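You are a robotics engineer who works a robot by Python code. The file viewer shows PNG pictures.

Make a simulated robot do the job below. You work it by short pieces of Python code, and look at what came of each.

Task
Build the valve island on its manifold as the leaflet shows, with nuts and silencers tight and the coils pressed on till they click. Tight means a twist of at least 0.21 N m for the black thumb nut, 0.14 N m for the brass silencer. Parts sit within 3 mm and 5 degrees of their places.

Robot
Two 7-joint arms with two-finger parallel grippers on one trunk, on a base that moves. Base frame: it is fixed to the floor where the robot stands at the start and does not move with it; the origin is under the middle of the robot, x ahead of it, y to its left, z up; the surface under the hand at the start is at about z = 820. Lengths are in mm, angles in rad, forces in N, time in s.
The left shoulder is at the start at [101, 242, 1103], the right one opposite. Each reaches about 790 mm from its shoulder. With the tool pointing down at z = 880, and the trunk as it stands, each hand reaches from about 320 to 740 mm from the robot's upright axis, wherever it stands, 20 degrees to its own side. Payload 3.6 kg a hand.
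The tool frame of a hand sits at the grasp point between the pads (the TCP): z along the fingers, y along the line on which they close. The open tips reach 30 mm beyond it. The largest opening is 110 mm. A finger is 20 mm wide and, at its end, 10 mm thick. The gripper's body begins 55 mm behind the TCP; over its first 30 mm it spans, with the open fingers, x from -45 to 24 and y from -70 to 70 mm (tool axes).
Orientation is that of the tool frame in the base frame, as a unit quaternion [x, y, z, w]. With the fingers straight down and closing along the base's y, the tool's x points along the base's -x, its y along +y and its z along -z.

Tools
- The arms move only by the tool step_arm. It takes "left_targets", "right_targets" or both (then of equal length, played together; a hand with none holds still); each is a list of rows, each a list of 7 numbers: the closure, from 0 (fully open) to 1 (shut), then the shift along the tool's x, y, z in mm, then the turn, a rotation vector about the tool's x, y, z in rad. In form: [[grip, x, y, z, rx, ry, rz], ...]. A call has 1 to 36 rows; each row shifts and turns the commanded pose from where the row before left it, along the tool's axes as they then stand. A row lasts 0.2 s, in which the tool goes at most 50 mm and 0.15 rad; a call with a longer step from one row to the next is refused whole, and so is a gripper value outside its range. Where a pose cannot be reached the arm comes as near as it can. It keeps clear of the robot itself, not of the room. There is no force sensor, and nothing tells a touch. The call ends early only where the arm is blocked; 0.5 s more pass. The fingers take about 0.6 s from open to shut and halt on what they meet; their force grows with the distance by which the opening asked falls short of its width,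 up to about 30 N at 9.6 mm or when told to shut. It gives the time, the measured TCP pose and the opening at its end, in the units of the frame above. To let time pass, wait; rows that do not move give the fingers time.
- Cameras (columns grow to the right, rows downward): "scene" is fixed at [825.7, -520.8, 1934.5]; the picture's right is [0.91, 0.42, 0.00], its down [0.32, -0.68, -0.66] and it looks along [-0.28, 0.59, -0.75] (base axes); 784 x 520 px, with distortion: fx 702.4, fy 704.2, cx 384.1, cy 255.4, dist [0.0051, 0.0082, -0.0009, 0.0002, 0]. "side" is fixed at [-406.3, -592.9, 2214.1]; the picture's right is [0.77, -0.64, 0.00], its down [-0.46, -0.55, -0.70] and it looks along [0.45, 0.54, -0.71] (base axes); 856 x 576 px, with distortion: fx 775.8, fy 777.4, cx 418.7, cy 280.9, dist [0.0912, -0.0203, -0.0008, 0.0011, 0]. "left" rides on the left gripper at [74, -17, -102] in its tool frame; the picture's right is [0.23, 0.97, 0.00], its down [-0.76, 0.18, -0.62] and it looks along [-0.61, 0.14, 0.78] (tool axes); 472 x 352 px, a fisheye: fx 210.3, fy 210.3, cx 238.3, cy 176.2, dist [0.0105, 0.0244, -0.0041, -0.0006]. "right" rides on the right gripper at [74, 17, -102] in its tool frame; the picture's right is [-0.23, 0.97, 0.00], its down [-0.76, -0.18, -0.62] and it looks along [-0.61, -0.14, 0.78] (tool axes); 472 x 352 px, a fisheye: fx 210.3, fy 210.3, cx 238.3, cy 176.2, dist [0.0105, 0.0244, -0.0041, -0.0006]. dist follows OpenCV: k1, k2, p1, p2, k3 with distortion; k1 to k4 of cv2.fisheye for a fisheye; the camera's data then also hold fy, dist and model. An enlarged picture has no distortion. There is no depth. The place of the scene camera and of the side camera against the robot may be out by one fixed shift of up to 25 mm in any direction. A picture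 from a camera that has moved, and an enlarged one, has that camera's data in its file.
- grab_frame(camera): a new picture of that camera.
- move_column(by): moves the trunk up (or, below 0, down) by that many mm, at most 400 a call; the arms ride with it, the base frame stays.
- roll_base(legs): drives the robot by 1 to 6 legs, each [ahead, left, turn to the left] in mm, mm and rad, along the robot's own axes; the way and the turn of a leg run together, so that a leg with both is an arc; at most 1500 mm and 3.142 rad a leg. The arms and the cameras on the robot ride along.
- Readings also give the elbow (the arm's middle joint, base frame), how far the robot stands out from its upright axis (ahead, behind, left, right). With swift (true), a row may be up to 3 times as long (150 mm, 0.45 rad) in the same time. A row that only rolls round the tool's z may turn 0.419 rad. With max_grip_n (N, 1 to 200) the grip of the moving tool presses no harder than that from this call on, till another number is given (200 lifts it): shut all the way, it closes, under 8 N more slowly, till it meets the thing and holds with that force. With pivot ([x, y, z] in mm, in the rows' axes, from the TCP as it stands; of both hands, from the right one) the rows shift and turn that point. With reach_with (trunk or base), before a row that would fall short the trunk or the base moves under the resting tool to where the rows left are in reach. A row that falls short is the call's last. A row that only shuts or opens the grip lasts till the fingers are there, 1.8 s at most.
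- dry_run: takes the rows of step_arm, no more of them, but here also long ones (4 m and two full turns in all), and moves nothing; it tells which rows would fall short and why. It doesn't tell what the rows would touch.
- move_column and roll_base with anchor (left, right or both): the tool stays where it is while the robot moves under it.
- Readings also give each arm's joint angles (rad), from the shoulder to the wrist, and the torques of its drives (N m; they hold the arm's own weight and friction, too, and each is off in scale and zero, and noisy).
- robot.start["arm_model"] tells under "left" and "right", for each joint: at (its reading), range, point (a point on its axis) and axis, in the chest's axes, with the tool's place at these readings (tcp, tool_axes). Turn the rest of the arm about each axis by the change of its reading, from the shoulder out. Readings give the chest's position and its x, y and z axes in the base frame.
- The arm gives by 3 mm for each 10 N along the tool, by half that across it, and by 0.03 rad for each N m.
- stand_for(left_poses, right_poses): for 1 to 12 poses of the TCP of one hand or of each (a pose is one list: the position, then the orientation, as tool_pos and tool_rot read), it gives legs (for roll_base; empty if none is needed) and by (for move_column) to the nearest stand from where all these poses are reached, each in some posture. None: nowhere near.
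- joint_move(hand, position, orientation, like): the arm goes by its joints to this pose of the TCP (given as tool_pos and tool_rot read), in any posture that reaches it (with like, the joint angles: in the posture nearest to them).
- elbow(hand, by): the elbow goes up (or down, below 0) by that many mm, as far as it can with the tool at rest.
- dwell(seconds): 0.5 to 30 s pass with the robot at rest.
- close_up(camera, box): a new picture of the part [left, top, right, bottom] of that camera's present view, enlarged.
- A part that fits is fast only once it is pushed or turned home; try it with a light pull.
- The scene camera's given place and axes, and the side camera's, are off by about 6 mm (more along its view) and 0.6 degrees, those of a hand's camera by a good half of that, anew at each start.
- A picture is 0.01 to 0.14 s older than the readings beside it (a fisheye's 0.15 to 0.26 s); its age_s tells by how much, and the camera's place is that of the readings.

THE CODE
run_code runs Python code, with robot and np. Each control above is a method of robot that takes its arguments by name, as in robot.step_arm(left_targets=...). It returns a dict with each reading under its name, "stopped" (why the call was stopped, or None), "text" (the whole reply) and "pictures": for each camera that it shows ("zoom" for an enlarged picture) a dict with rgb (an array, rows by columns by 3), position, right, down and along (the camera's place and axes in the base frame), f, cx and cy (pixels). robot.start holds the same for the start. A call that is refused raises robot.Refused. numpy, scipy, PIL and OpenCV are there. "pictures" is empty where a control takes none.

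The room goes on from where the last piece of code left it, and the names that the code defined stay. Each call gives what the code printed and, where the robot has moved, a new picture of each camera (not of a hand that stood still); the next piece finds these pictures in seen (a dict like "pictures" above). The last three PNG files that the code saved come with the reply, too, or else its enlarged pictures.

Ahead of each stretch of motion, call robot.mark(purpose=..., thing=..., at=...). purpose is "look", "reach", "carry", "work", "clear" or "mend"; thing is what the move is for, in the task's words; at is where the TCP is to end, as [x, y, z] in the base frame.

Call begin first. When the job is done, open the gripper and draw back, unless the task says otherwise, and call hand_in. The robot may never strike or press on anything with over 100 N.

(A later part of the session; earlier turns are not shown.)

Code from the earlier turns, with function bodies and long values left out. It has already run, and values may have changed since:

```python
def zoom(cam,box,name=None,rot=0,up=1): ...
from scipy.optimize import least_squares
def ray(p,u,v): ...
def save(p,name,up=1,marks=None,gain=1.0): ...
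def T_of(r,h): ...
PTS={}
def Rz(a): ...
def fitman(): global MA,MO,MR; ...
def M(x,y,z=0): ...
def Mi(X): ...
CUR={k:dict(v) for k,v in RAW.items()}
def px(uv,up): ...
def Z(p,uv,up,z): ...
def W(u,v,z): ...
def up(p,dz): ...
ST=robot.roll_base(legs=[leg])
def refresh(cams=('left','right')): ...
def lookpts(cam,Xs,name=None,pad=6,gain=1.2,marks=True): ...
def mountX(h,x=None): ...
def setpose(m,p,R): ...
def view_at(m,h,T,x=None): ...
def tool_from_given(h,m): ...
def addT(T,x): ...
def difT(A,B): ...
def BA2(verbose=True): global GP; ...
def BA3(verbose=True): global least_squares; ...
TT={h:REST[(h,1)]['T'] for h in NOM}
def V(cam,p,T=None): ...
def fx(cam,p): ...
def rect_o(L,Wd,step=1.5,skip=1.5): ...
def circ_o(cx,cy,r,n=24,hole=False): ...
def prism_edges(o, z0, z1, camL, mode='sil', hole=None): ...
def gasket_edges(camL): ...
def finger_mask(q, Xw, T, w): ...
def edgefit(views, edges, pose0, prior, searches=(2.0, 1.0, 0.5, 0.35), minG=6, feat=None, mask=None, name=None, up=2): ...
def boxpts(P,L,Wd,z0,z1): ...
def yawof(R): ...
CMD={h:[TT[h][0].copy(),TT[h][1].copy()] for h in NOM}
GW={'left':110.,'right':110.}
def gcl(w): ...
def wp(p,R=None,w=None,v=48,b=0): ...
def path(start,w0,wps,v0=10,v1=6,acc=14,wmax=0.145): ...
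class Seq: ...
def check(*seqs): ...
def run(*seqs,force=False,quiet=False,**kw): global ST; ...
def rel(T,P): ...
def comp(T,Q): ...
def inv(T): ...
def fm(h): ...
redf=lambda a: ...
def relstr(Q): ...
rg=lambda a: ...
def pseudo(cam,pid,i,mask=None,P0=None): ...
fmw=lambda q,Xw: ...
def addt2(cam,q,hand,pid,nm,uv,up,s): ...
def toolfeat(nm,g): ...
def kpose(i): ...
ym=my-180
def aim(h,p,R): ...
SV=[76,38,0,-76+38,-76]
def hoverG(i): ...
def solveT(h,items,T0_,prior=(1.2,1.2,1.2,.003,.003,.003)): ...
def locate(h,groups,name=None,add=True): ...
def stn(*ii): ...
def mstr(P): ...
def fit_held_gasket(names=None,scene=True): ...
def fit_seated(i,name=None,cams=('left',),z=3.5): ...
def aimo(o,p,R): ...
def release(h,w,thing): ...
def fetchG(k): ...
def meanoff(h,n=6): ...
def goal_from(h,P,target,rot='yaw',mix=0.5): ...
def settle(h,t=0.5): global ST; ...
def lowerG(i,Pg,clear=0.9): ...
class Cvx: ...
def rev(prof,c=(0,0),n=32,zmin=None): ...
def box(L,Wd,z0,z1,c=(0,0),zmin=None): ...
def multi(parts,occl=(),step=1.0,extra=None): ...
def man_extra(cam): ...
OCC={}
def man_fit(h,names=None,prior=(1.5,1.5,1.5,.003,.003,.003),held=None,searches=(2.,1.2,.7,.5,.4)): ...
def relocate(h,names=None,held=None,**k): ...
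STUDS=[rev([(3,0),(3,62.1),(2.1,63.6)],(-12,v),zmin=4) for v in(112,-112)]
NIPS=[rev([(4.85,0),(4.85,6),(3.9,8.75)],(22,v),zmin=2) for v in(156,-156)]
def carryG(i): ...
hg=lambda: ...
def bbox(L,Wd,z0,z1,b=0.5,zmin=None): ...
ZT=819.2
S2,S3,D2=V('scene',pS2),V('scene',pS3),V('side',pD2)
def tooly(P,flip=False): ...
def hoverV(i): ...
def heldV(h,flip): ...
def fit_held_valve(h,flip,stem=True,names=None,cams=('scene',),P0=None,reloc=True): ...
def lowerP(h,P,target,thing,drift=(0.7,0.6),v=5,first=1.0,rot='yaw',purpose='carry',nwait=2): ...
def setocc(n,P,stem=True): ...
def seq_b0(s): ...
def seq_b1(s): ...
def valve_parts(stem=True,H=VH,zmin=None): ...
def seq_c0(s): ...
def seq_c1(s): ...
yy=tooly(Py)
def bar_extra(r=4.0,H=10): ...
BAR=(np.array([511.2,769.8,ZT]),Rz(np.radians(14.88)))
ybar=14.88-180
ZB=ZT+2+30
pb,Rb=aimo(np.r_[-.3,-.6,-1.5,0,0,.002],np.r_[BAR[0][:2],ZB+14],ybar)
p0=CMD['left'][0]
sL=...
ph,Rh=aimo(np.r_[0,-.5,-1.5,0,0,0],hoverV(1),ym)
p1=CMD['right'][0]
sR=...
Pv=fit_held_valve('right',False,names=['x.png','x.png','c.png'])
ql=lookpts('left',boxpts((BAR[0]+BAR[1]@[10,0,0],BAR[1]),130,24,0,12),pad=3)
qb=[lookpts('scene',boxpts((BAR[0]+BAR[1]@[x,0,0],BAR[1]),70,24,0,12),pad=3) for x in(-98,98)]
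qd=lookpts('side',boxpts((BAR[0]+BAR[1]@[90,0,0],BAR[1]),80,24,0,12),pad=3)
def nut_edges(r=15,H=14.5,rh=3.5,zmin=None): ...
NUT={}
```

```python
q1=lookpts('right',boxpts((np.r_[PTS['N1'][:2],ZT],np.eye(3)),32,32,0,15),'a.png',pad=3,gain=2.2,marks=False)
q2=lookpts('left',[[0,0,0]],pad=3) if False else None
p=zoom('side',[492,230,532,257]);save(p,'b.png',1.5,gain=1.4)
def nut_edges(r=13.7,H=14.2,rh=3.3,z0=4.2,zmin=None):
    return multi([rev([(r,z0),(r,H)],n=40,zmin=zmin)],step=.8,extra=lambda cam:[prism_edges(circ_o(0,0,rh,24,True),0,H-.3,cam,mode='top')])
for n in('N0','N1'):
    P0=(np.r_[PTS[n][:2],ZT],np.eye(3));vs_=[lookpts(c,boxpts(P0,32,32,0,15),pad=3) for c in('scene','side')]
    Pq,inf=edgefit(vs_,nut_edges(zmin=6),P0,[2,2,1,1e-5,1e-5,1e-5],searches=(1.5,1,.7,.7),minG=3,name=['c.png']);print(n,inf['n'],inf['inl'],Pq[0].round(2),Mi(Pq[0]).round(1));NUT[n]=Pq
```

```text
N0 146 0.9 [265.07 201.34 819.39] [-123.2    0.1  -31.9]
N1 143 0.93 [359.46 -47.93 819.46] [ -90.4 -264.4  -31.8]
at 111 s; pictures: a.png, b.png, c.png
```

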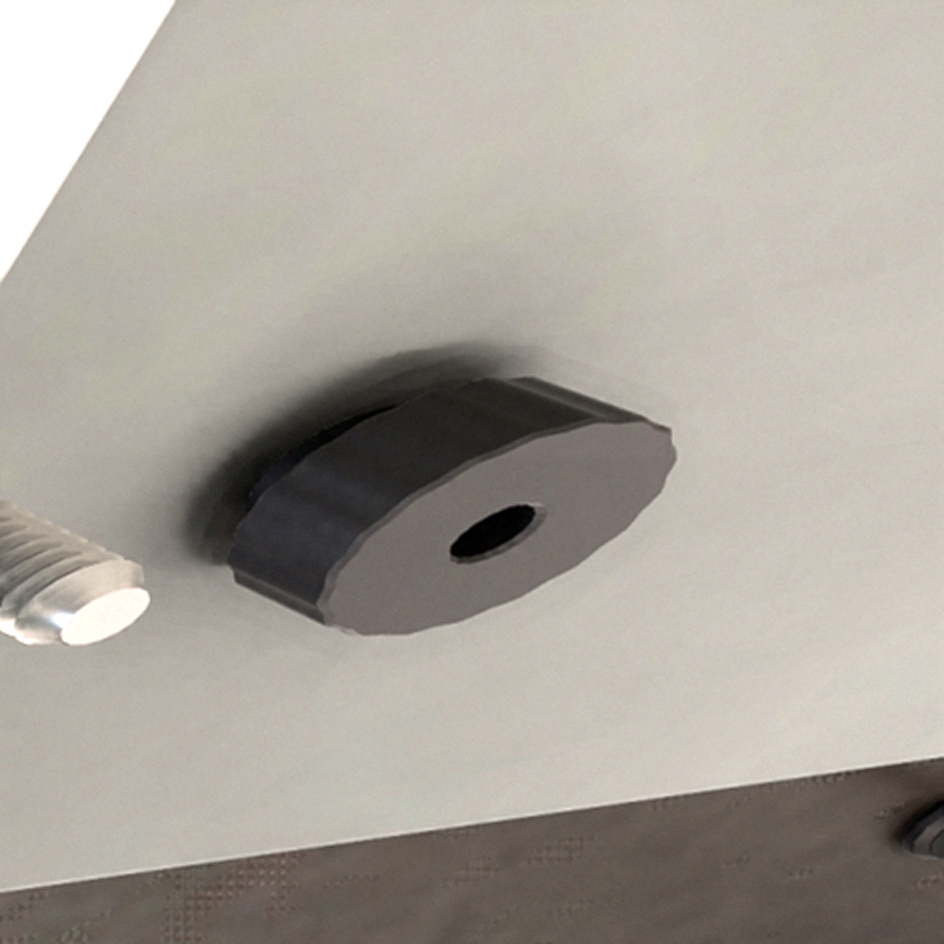

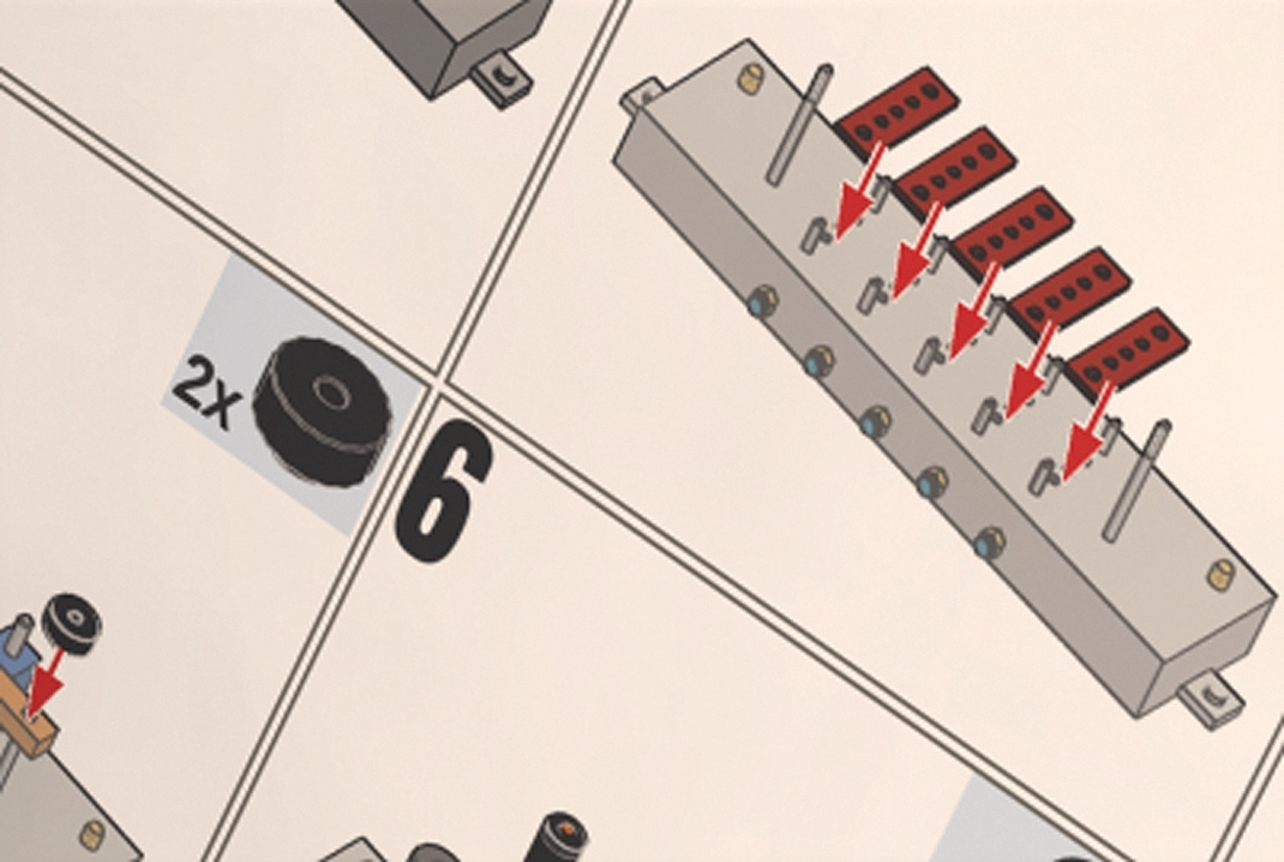

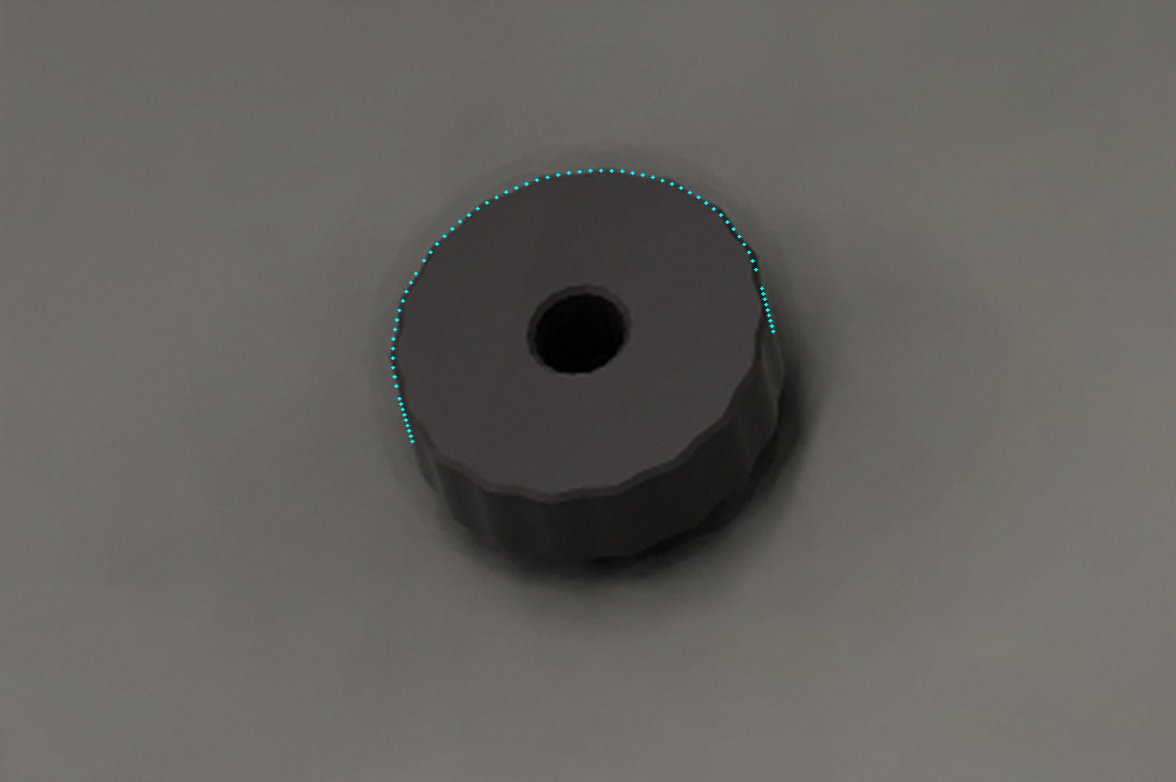

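```python
def nut_edges(r=13.7,H=14.2,rh=3.4,z0=4.2,zmin=None):
    return multi([rev([(r,z0),(r,H)],n=40,zmin=zmin)],step=.8,extra=lambda cam:[prism_edges(circ_o(0,0,rh,24,True),0,H+.01,cam,mode='top')])
release('right',26.5,'yellow valve')
ZN=ZT+2.0+30;yn=-25
pn,Rn=aimo(np.r_[.3,-1.,-.5,0,0,.004],np.r_[NUT['N1'][0][:2],ZN+20],yn);p1=CMD['right'][0]
sR=Seq('right').go(wp(np.r_[p1[:2],962],v=24,b=14,w=26.5),wp(W(-25,-90,968),ym+45,36,b=50),wp(W(-75,-225,945),ym+105,46,b=40),wp(np.r_[pn[:2],900],Rn,46,b=20),wp(pn,Rn,46,v=18),v1=4).wait(2)
p0=CMD['left'][0];pgb=p0+BAR[1]@[1.5,0,0]+[0,0,-14.0]
sL=Seq('left').go(wp(pgb,v=6),v0=4,v1=3).wait().grip(0)
sL.L=[(GW['left'],)+tuple(CMD['left'])]*(len(sR.L)-len(sL.L)-2)+sL.L
print(check(sL,sR))
robot.mark(purpose='reach',thing='clamp bar and thumb nut',at=list(map(float,pgb)))
run(sL,sR)
Tb=addT(T_of(ST,'left'),difT(tool_from_given('left',CUR['left']),T_of(ST,'left'))*.4)
tips=np.array([[x,y,30] for x in(-9.76,9.76) for y in(19.,)])@Tb[1].T+Tb[0]
qs=lookpts('scene',np.r_[tips,tips+[0,0,25]],'a.png',pad=8,gain=1.6)
P0=NUT['N1'];q=lookpts('right',boxpts(P0,36,36,0,15),pad=6)
Pq,inf=edgefit([q],nut_edges(),P0,[2,2,1,1e-5,1e-5,1e-5],searches=(2,1.2,.7,.5),minG=2,mask=fm('right'),name='b.png');print(inf,rel(TT['right'],Pq)[0].round(2))
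```

```text
(24, 'every row is in reach')
left 24 rows t 116.2 uvz [252.1 494.9 852.7] read-cmd [-2.2 -1.  -0.8] [-0.26  0.2   0.05] given-cmd [ 0.1  0.5 -1.8] w 17.1
   q [-0.43  1.08  0.24  1.25  1.62 -1.38 -2.49] tq [ 2.4  14.54  6.51  1.71 -0.03  0.04  0.03] elb [ -10.  531. 1168.]
right 24 rows t 116.2 uvz [ -90.4 -263.4  871.7] read-cmd [-0.1 -0.1 -0.8] [0.14 0.09 0.05] given-cmd [-1.  -1.4 -1.5] w 46.0
   q [ 1.52  0.43 -2.24  1.58 -1.99  1.01 -2.15] tq [14.95  1.    5.67  0.18 -0.12 -0.01  0.02] elb [-288. -359. 1251.]
{'sd': array([0.051, 0.046, 0.12 , 0.   , 0.   , 0.   ]), 'n': 150, 'inl': 0.69, 'dx': array([-2.361,  0.622,  2.598,  0.   ,  0.   , -0.   ])} [ 1.48 -0.63 48.61]
at 116 s; pictures: scene, right, left, side, a.png, b.png
```

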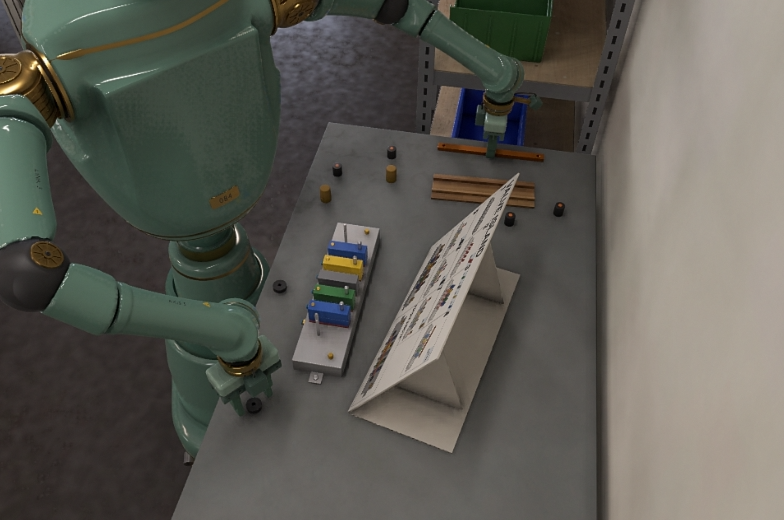

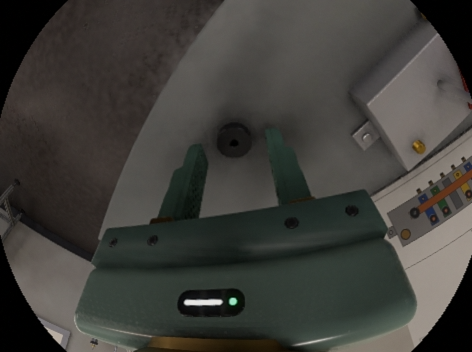

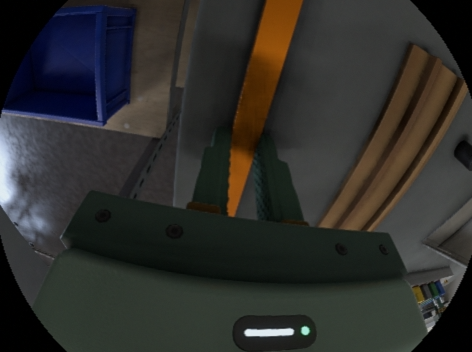

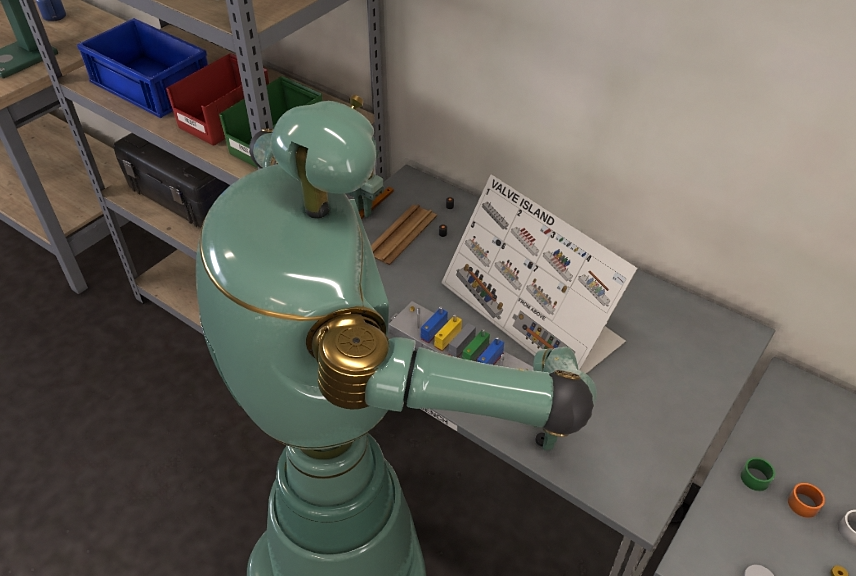

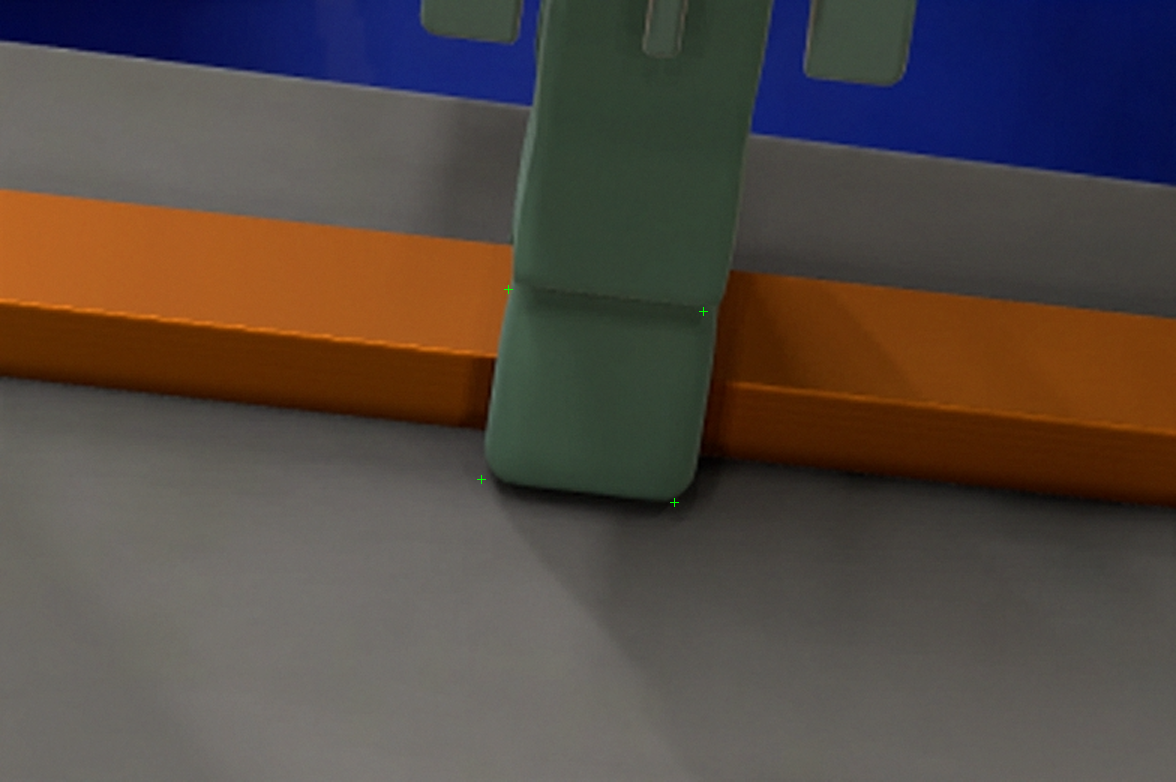

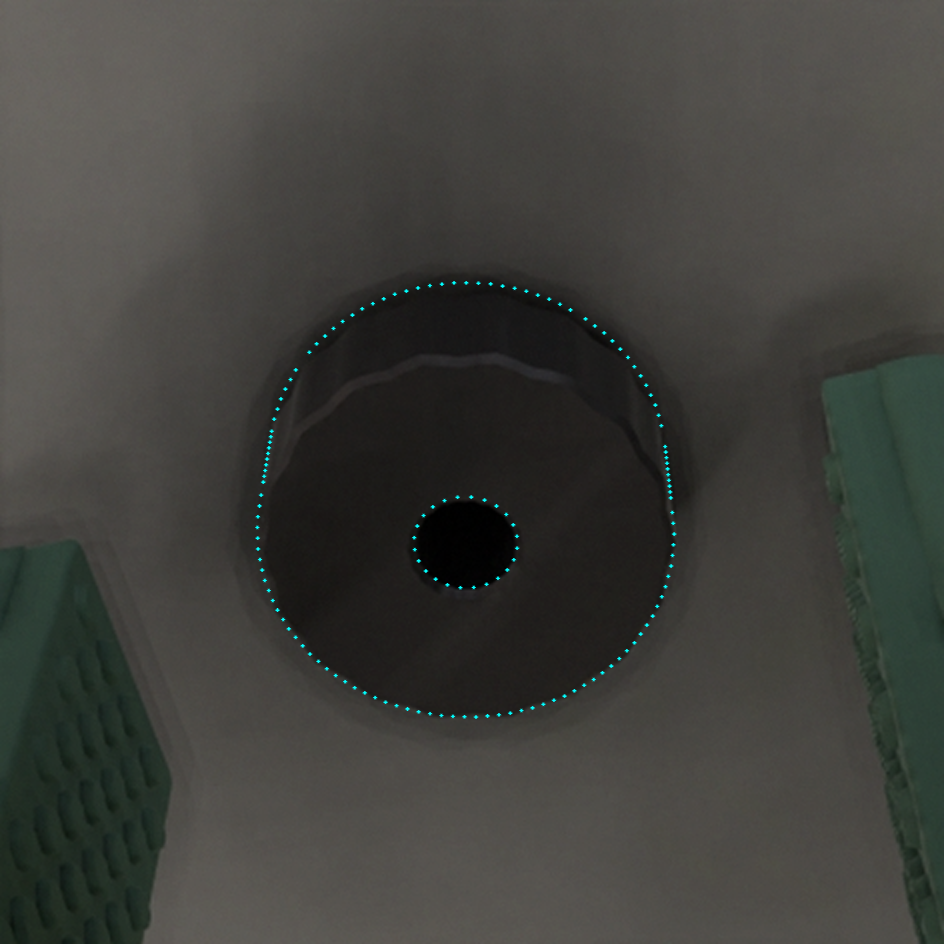

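```python
def onplane(p,uv,up,P0,n):
    o,d=ray(p,*px(uv,up));return o+d*((P0-o)@n)/(d@n)
qb=[lookpts('scene',boxpts((BAR[0]+BAR[1]@[x,0,0],BAR[1]),70,24,0,12),pad=3) for x in(-98,98)]
def bar_edges(H=10): return multi([bbox(250.6,18,0,H,.3)],extra=lambda cam:[prism_edges(circ_o(x,0,4.1,24,True),0,H+.01,cam,mode='top') for x in(-112,112)])
Pb,inf=edgefit(qb,bar_edges(),(np.r_[511.37,769.8,818.8],BAR[1]),[2,2,.01,1e-5,1e-5,.01],searches=(2,1.2,.7,.5),minG=3);print(inf,Pb[0],yawof(Pb[1]))
X=onplane(qs,(592.5,455),1.5,Pb[0]+Pb[1]@[0,-15,0],Pb[1][:,1]);print('finger centre in bar frame',((X-Pb[0])@Pb[1]).round(2))
Xn=Z(q,(466.5,545),2,ZT+14.0);print('nut hole in tool',((Xn-TT['right'][0])@TT['right'][1]).round(2),'world',Xn.round(2),NUT['N1'][0])
Pm,inf=edgefit([lookpts('right',[M(u,v,z) for u in(-46,46) for v in(-176,-140) for z in(0,10)],pad=3)],multi(NIPS+STUDS,extra=man_extra),(MO,MR),(1.,1.,1.,.002,.002,.002),searches=(2.5,1.5,.8,.5),minG=3,mask=fm('right'),name='a.png');print(inf)
T2=comp((MO,MR),rel(Pm,TT['right']));print(difT(T2,TT['right']).round(3))
```

```text
{'sd': array([0.016, 0.161, 0.135, 0.   , 0.   , 0.   ]), 'n': 436, 'inl': 0.91, 'dx': array([ 0.221, -5.685,  5.543, -0.   , -0.   ,  0.   ])} [513.04373786 764.36218988 824.34267138] 14.897521426683976
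finger centre in bar frame [  0.96 -15.     3.82]
nut hole in tool [-0.38 -1.04 37.46] world [358.62 -48.49 833.2 ] [359.45575376 -47.93023508 819.45647271]
{'sd': array([0.37 , 0.102, 0.304, 0.002, 0.002, 0.002]), 'n': 66, 'inl': 1.0, 'dx': array([-1.206, -0.078,  0.726, -0.   , -0.001, -0.001])}
[ 1.367  0.34  -0.741  0.     0.001  0.001]
at 116 s; pictures: a.png
```

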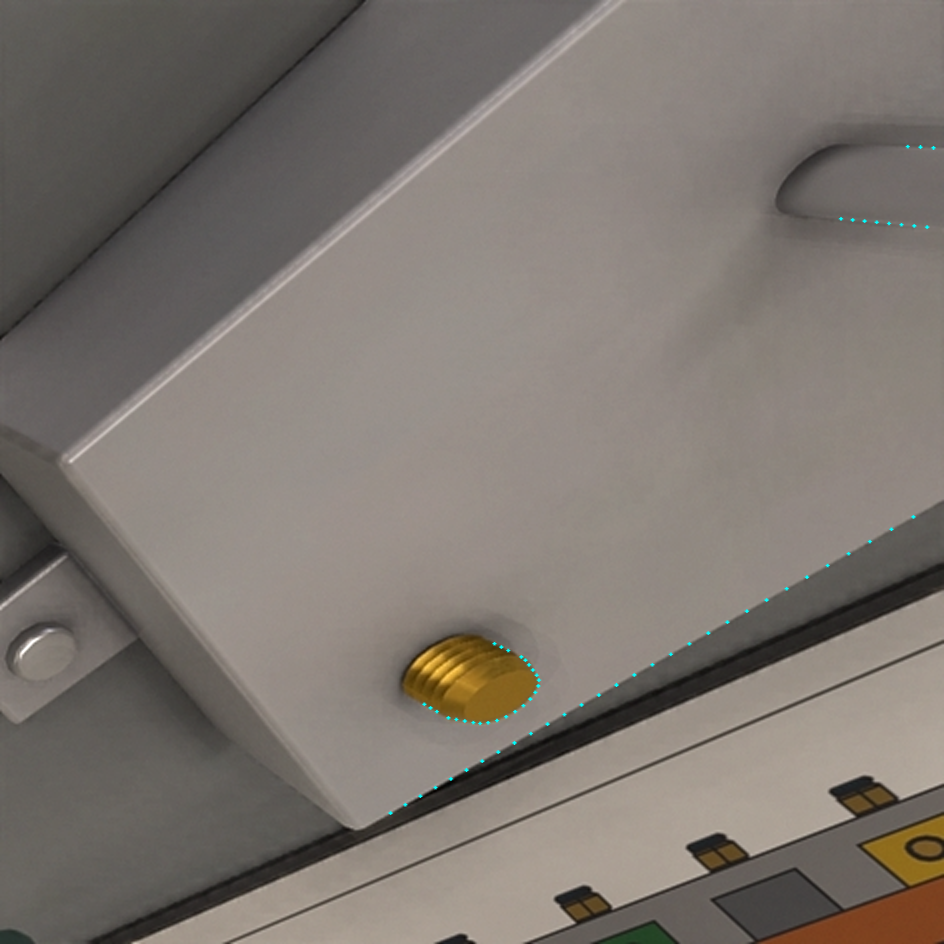

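```python
_ls0=least_squares if least_squares is not None else None
from scipy.optimize import least_squares as _lsq
def _ls(f,x0,loss='linear',f_scale=1.0,**k):
    if loss=='cauchy':      # keep the six priors out of the robust loss
        def g(x):
            r=f(x);a=r[:-6];return np.r_[np.sign(a)*f_scale*np.sqrt(np.log1p((a/f_scale)**2)),r[-6:]]
        return _lsq(g,x0,**k)
    return _lsq(f,x0,loss=loss,f_scale=f_scale,**k)
yB=ym+90
ph,Rh=aimo(np.r_[MR@[.2,-1.0,-2.3],0,0,.002],M(-12,1.0,63.6+5+32.5),yB);p0=CMD['left'][0]
sL=Seq('left').go(wp(up(p0,50),v=22,b=25),wp(W(170,385,940),ybar+14,b=60),wp(W(80,235,968),ybar+52,b=60),wp(W(0,70,975),Rh,b=40),wp(np.r_[ph[:2],970],Rh,b=12,v=35),wp(ph,Rh,v=12),v1=3).wait(3)
pn=CMD['right'][0]+CMD['right'][1]@[-.2,-1.0,19.0]
sR=Seq('right').go(wp(pn,v=7),v0=5,v1=3).wait().grip(0)
for w,p,R in sL.L[3:-3]: print(Mi(p+R@[125,0,32]).round(0),Mi(p+R@[-125,0,32]).round(0))
print(check(sL,sR))
robot.mark(purpose='carry',thing='clamp bar',at=list(map(float,M(-12,0,70))))
run(sL,sR)
```

```text
[346. 468.  33.] [ 97. 440.  33.]
[318. 442.  45.] [ 72. 395.  45.]
[289. 419.  56.] [ 50. 344.  56.]
[259. 399.  64.] [ 33. 291.  64.]
[231. 382.  70.] [ 23. 244.  70.]
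[201. 364.  76.] [ 14. 198.  76.]
[170. 344.  81.] [  8. 153.  81.]
[138. 320.  85.] [  4. 109.  85.]
[104. 293.  87.] [ 1. 65. 87.]
[ 70. 263.  89.] [ 0. 23. 89.]
[ 36. 230.  90.] [ -0. -17.  90.]
[  7. 195.  91.] [ -2. -55.  91.]
[ -5. 162.  89.] [ -6. -88.  89.]
[-10. 137.  87.] [ -11. -113.   87.]
[-12. 128.  79.] [ -12. -122.   79.]
[-12. 127.  71.] [ -12. -123.   71.]
(22, 'every row is in reach')
left 22 rows t 120.8 uvz [-12.2   2.  954.7] read-cmd [-0.8 -1.  -1.6] [-0.39 -0.13 -0.06] given-cmd [ 0.6 -0.  -3.4] w 17.1
   q [ 0.63  0.46 -1.03  2.09  1.71 -2.45  1.27] tq [ 9.11 -0.48  5.21  4.27 -0.11  0.06 -0.02] elb [  61.  273. 1067.]
right 22 rows t 120.8 uvz [ -90.9 -264.3  852.7] read-cmd [ 0.4 -1.3 -1.3] [ 0.29 -0.3  -0.18] given-cmd [-0.3 -2.6 -0.5] w 26.5
   q [ 1.47  0.42 -2.24  1.53 -2.    0.97 -2.16] tq [14.7   0.37  5.53  0.13 -0.03  0.02 -0.03] elb [-286. -353. 1238.]
at 121 s; pictures: scene, right, left, side
```

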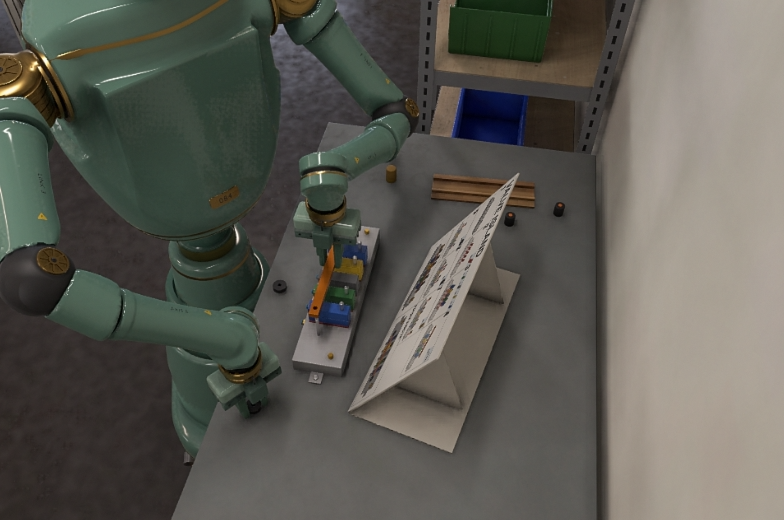

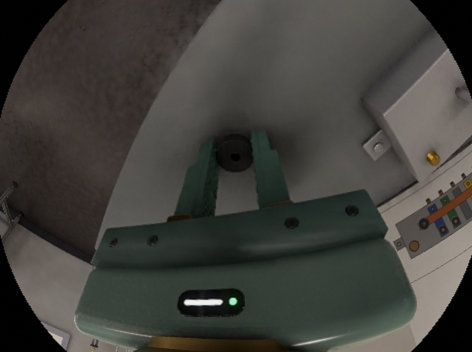

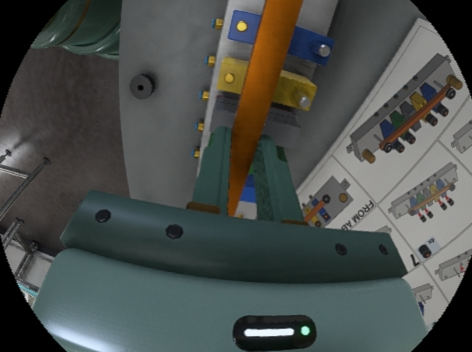

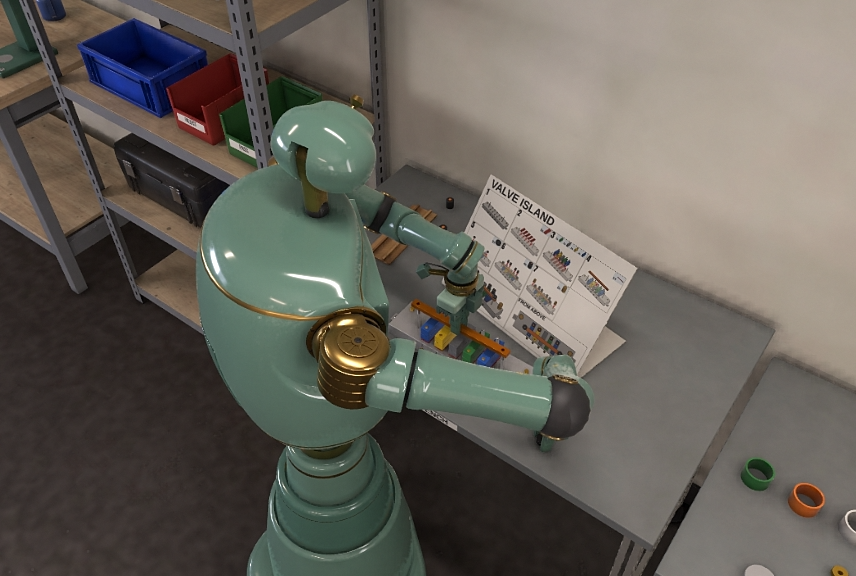

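```python
def fit_bar(z0,names=('a.png','b.png','c.png'),held=True,P0=None):
    P0=(M(-12,0,z0),MR@Rz(np.pi/2)) if P0 is None else P0
    ends=lambda x:np.r_[boxpts((P0[0]+P0[1]@[x,0,0],P0[1]),60,26,-22,12)]
    vs_=[lookpts('side',ends(100),pad=3),lookpts('side',ends(-100),pad=3),lookpts('scene',ends(-100),pad=3)]
    msk=lambda q,Xw:(finger_mask(q,Xw,TT['left'],17) if held else False)|np.any([o.hides(Mi(q['position']),Mi(Xw),.4) for o in STUDS],0)
    P,inf=edgefit(vs_,bar_edges(),P0,[3,3,3,.01,.03,.02],searches=(3,2,1.2,.7,.5),minG=3,mask=msk,name=list(names))
    print(inf['n'],inf['inl'],inf['sd'],'centre',Mi(P[0]).round(2),'holes',Mi(P[0]+P[1]@[112,0,0]).round(2),Mi(P[0]+P[1]@[-112,0,0]).round(2),'roll',np.degrees(P[1][2,1]).round(2))
    return P,vs_
Pb,vs_=fit_bar(69)
occ=[bbox(250.6,18,0,10,.3).at(rel((MO,MR),Pb))]+list(OCC.values())
for q,k in zip(vs_,(0,1,1)):
    Pq,inf=edgefit([q],multi([STUDS[k]],occ,step=.5),(MO,MR),[1,1,.01,1e-5,1e-5,1e-5],searches=(1,.7,.5),minG=3);print(q['cam'],k,inf['n'],inf['inl'],inf['dx'][:3])
print('bar in tool',relstr(rel(TT['left'],Pb)))
```

```text
582 0.86 [0.021 0.02  0.025 0.002 0.    0.   ] centre [-12.42   1.04  68.97] holes [-11.98 113.04  68.7 ] [ -12.85 -110.96   69.24] roll 1.91
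side 0 209 0.84 [0.861 0.563 0.   ]
side 1 188 0.69 [0.822 0.369 0.   ]
scene 1 173 0.83 [-0.264  1.296  0.   ]
bar in tool pos [-0.18  0.2  32.21] ypr [0.05 0.25 1.96]
at 121 s; pictures: a.png, b.png, c.png
```

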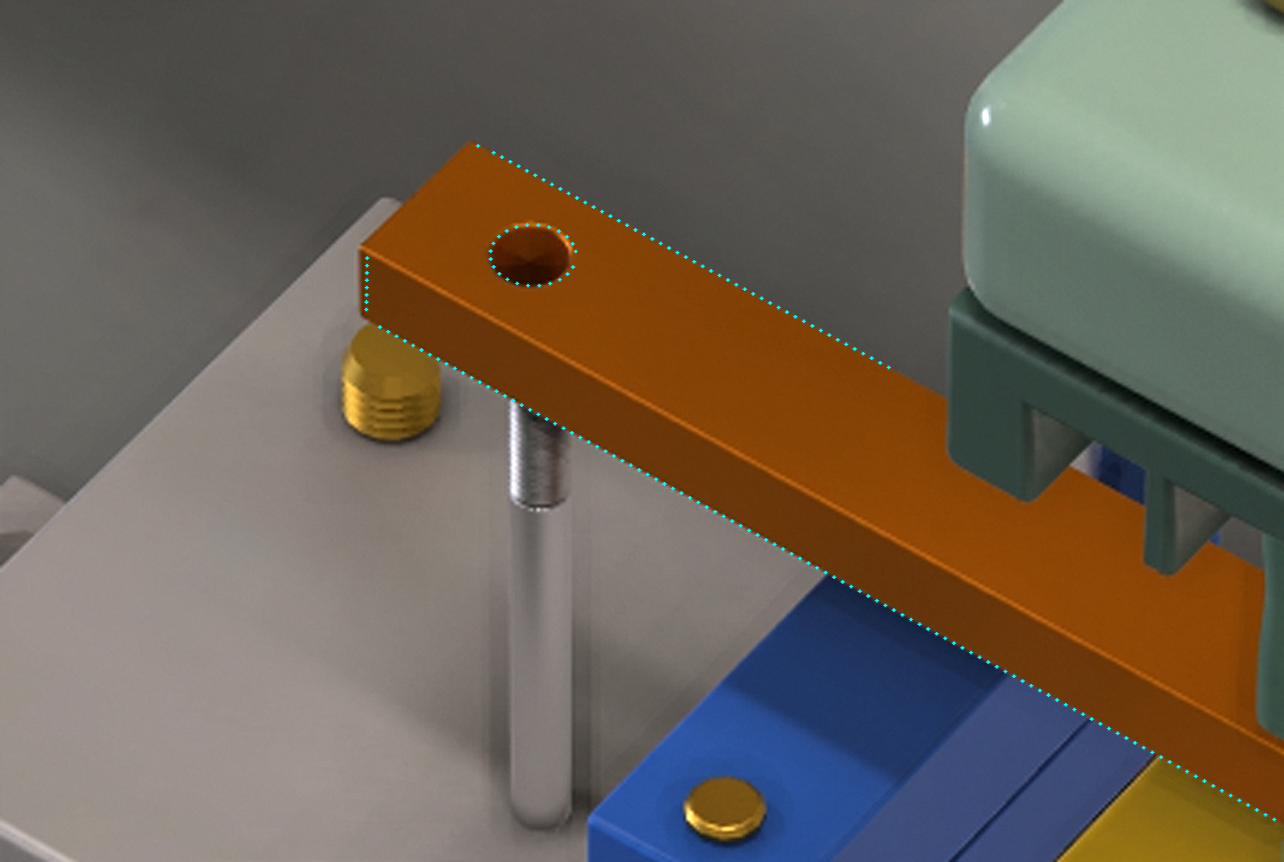

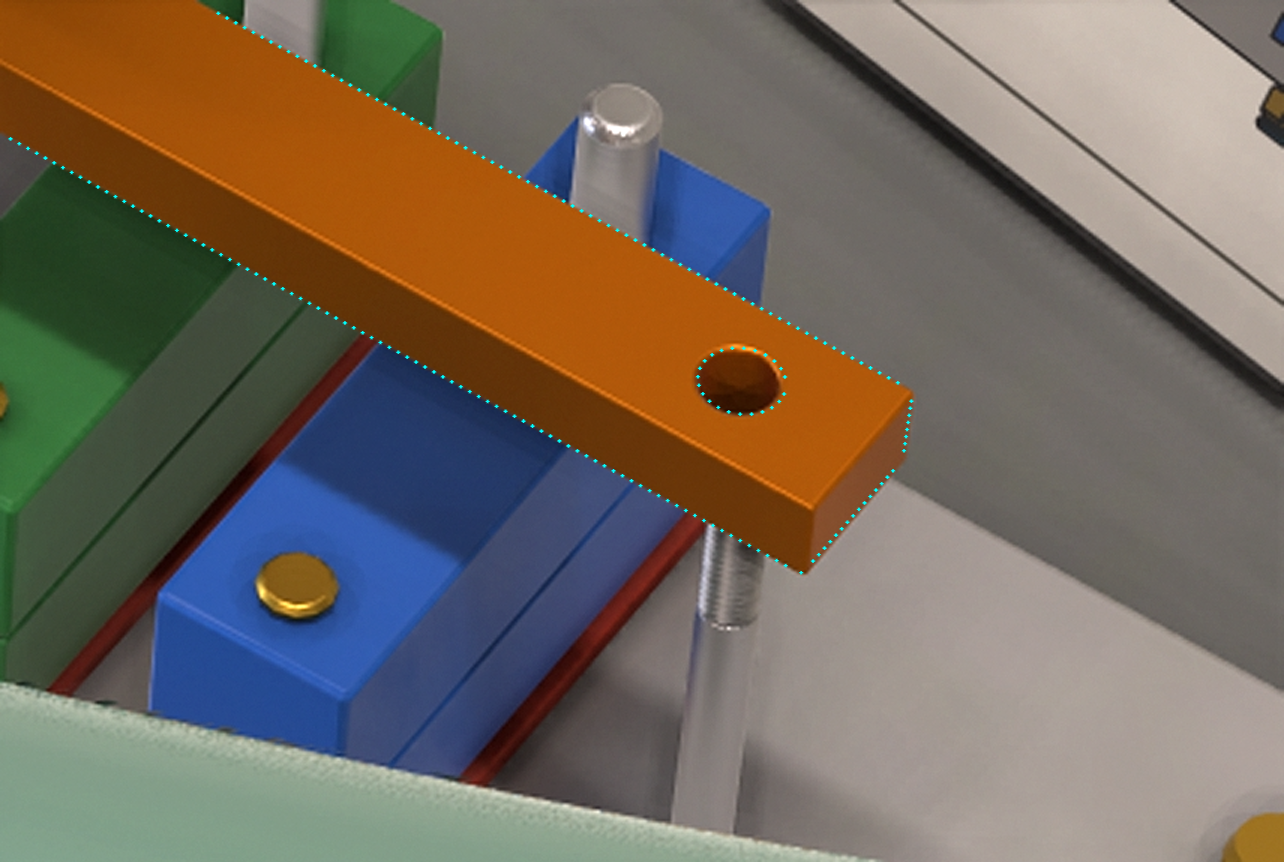

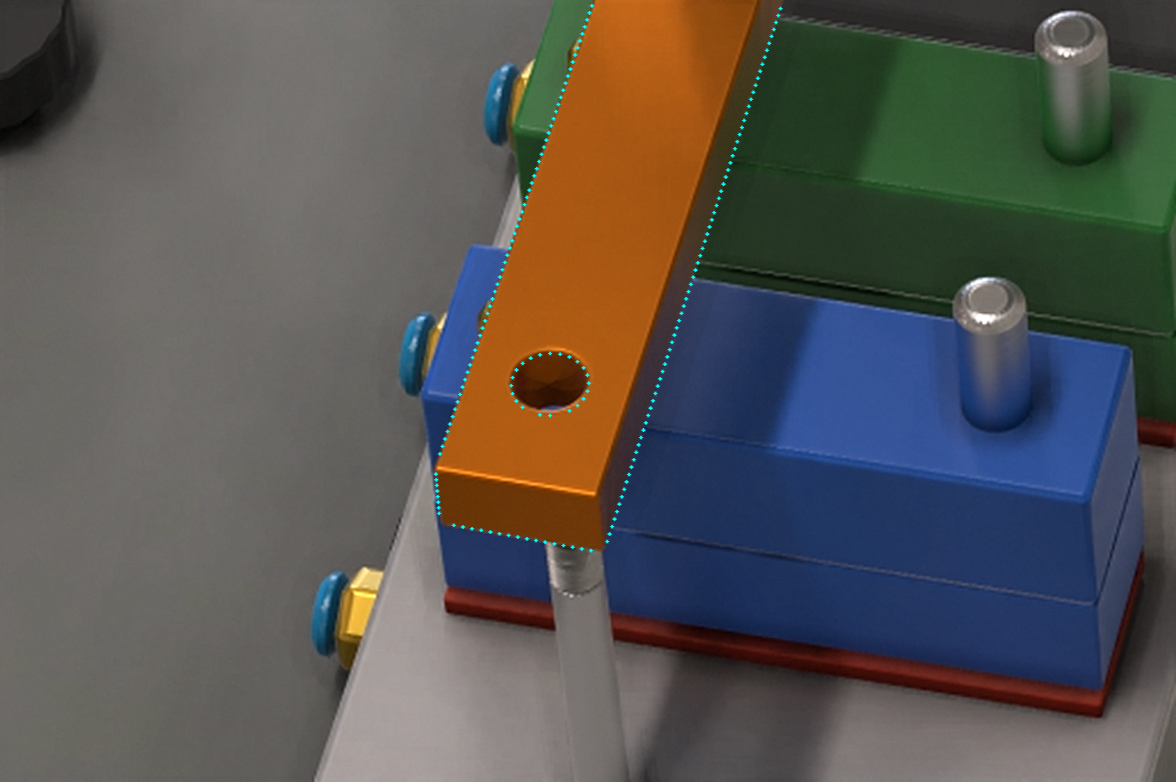

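```python
def bar_edges(H=10): return multi([bbox(252,18,0,H,.3)],extra=lambda cam:[prism_edges(circ_o(x,0,4.1,24,True),0,H+.01,cam,mode='top') for x in(-112,112)])
def fit_bar(z0,names=('a.png','b.png','c.png'),held=True,P0=None):
    P0=(M(-12,0,z0),MR@Rz(np.pi/2)) if P0 is None else P0
    ends=lambda x:np.r_[boxpts((P0[0]+P0[1]@[x,0,0],P0[1]),60,26,-22,12)]
    vs_=[lookpts('side',ends(100),pad=3),lookpts('side',ends(-100),pad=3),lookpts('scene',ends(-100),pad=3)]
    msk=lambda q,Xw:(finger_mask(q,Xw,TT['left'],17) if held else False)|np.any([o.hides(Mi(q['position']),Mi(Xw),.4) for o in STUDS],0)
    P,inf=edgefit(vs_,bar_edges(),P0,[3,3,3,.002,.03,.02],searches=(3,2,1.2,.7,.5),minG=3,mask=msk,name=list(names))
    print(inf['n'],inf['inl'],'centre',Mi(P[0]).round(2),'holes',Mi(P[0]+P[1]@[112,0,0]).round(2),Mi(P[0]+P[1]@[-112,0,0]).round(2),'roll',np.degrees(P[1][2,1]).round(2))
    return P,vs_
Pb,vs_=fit_bar(69,('a.png','x.png','c.png'))
```

```text
603 0.91 centre [-12.19   1.42  68.8 ] holes [-11.56 113.42  68.28] [ -12.82 -110.57   69.33] roll 0.85
at 121 s; pictures: a.png, x.png, c.png
```

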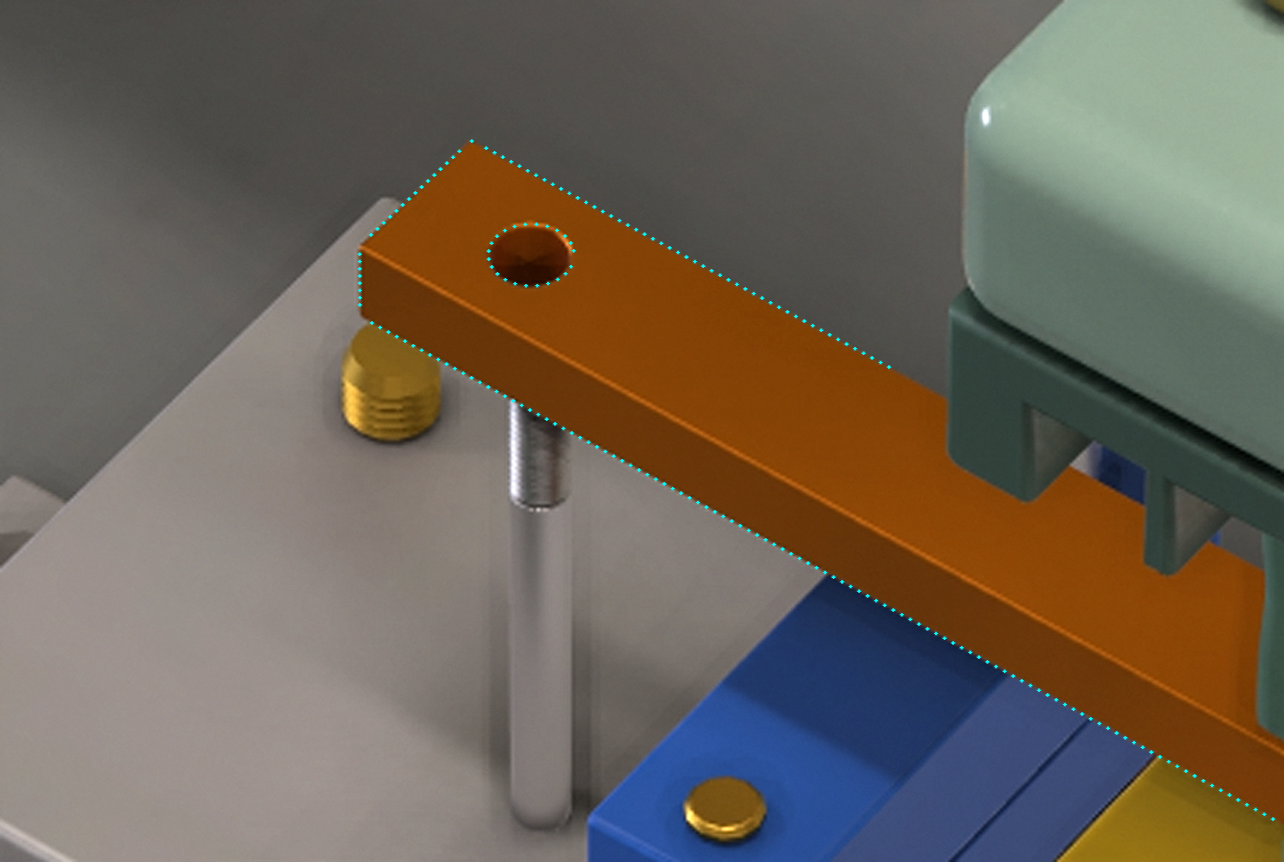

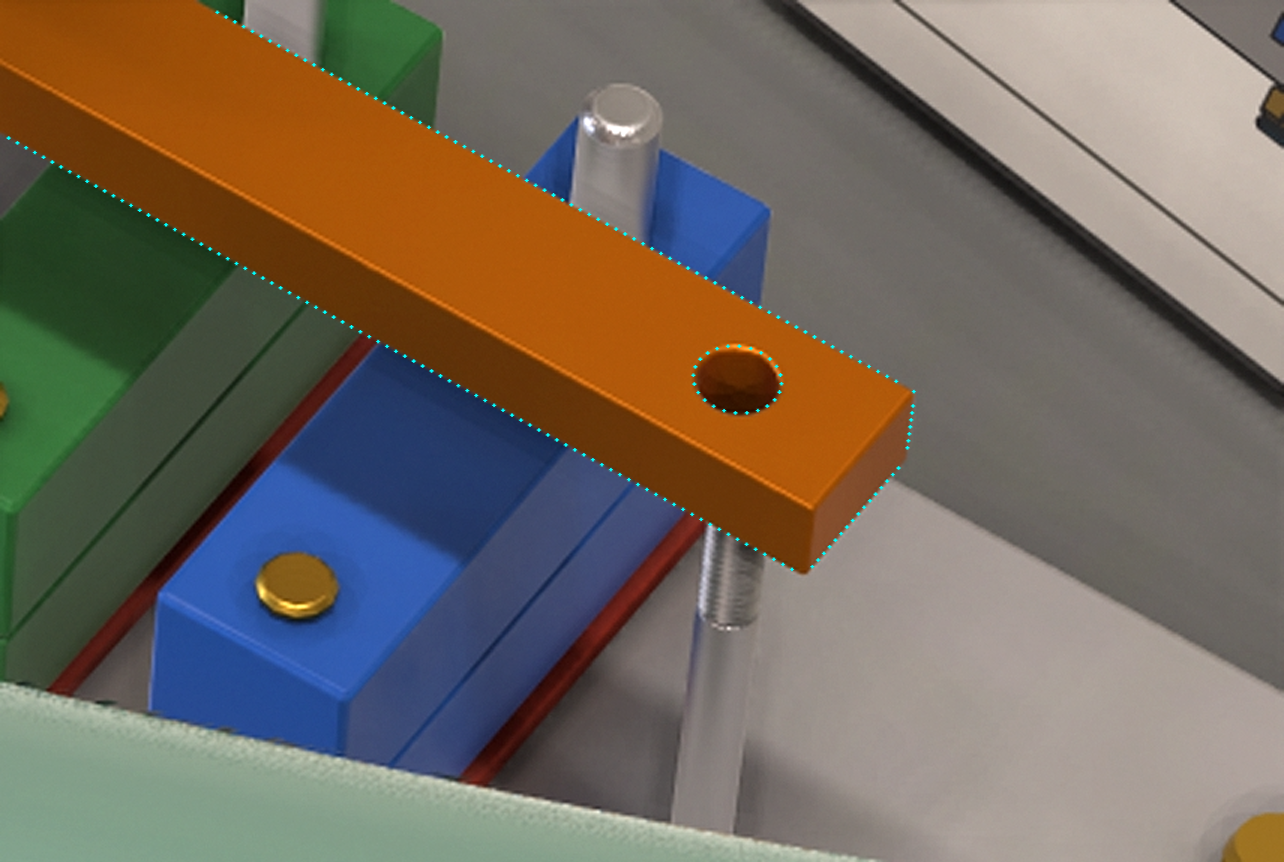

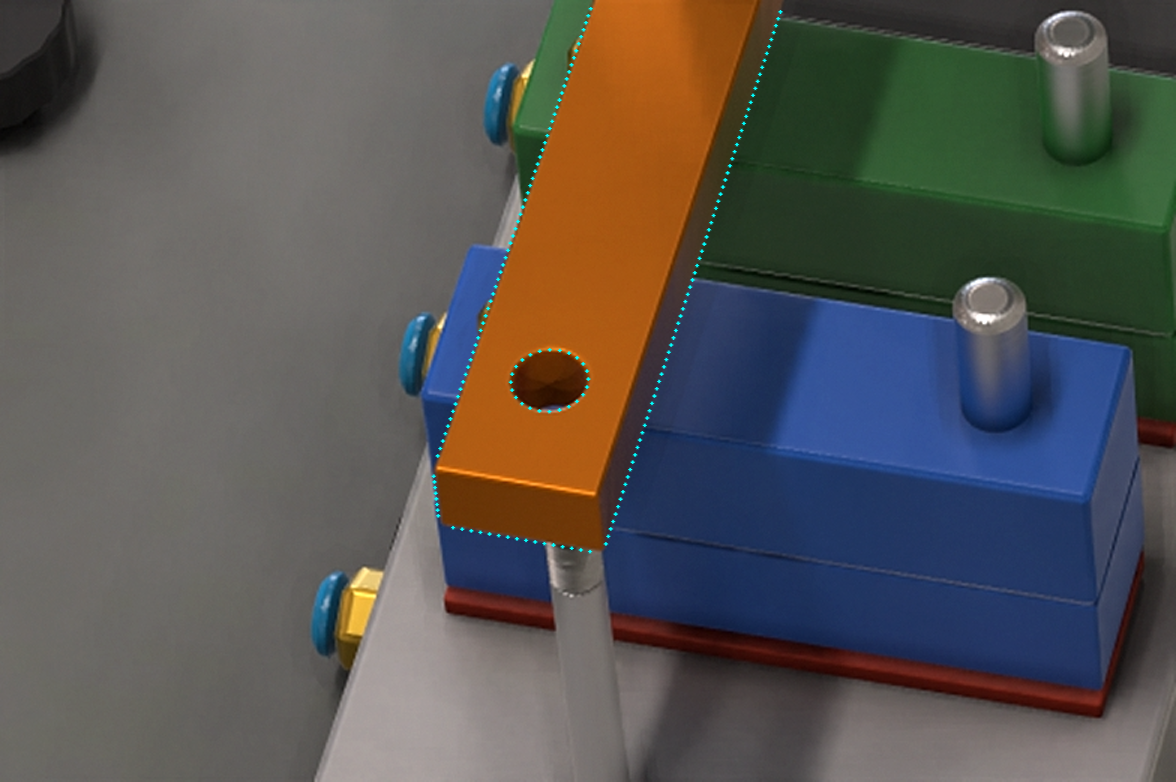

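```python
import inspect
print(Pb)
print({h:(Mi(CMD[h][0]) if isinstance(CMD[h],(tuple,list)) else CMD[h]) for h in CMD},GW)
```

```text
(array([372.65002324, 228.82986738, 920.09227964]), array([[-0.23064015, -0.97294701,  0.01338804],
       [ 0.97302792, -0.23054965,  0.00797059],
       [-0.00466836,  0.01486527,  0.99987861]]))
{'left': array([-12.2,   2. , 103.4]), 'right': array([ -90.87880494, -264.25946998,    1.4123882 ])} {'left': 0.0, 'right': 0}
at 121 s; pictures: none, as the robot has not moved
```

```python
lowerP('left',Pb,(M(-12,0,56),MR@Rz(np.pi/2)),'clamp bar',drift=(.2,.2),first=2,v=4,nwait=1)
refresh(['side','scene'])
Pb2,vs_=fit_bar(56)
```

```text
shift uvz [  0.39  -1.23 -12.8 ]
left 5 rows t 122.1 uvz [-11.8   0.8 941.9] read-cmd [-1.3  0.2 -0.7] [0.14 0.18 0.11] given-cmd [ 1.2  0.8 -1.4] w 17.1
   q [ 0.6   0.45 -1.03  2.06  1.66 -2.43  1.23] tq [ 9.19  0.08  4.96  4.56 -0.04  0.07  0.01] elb [  53.  272. 1062.]
605 0.94 centre [-12.15   0.35  56.8 ] holes [-12.55 112.35  57.31] [ -11.76 -111.65   56.3 ] roll 0.87
at 122 s; pictures: scene, left, side, a.png, b.png, c.png
```

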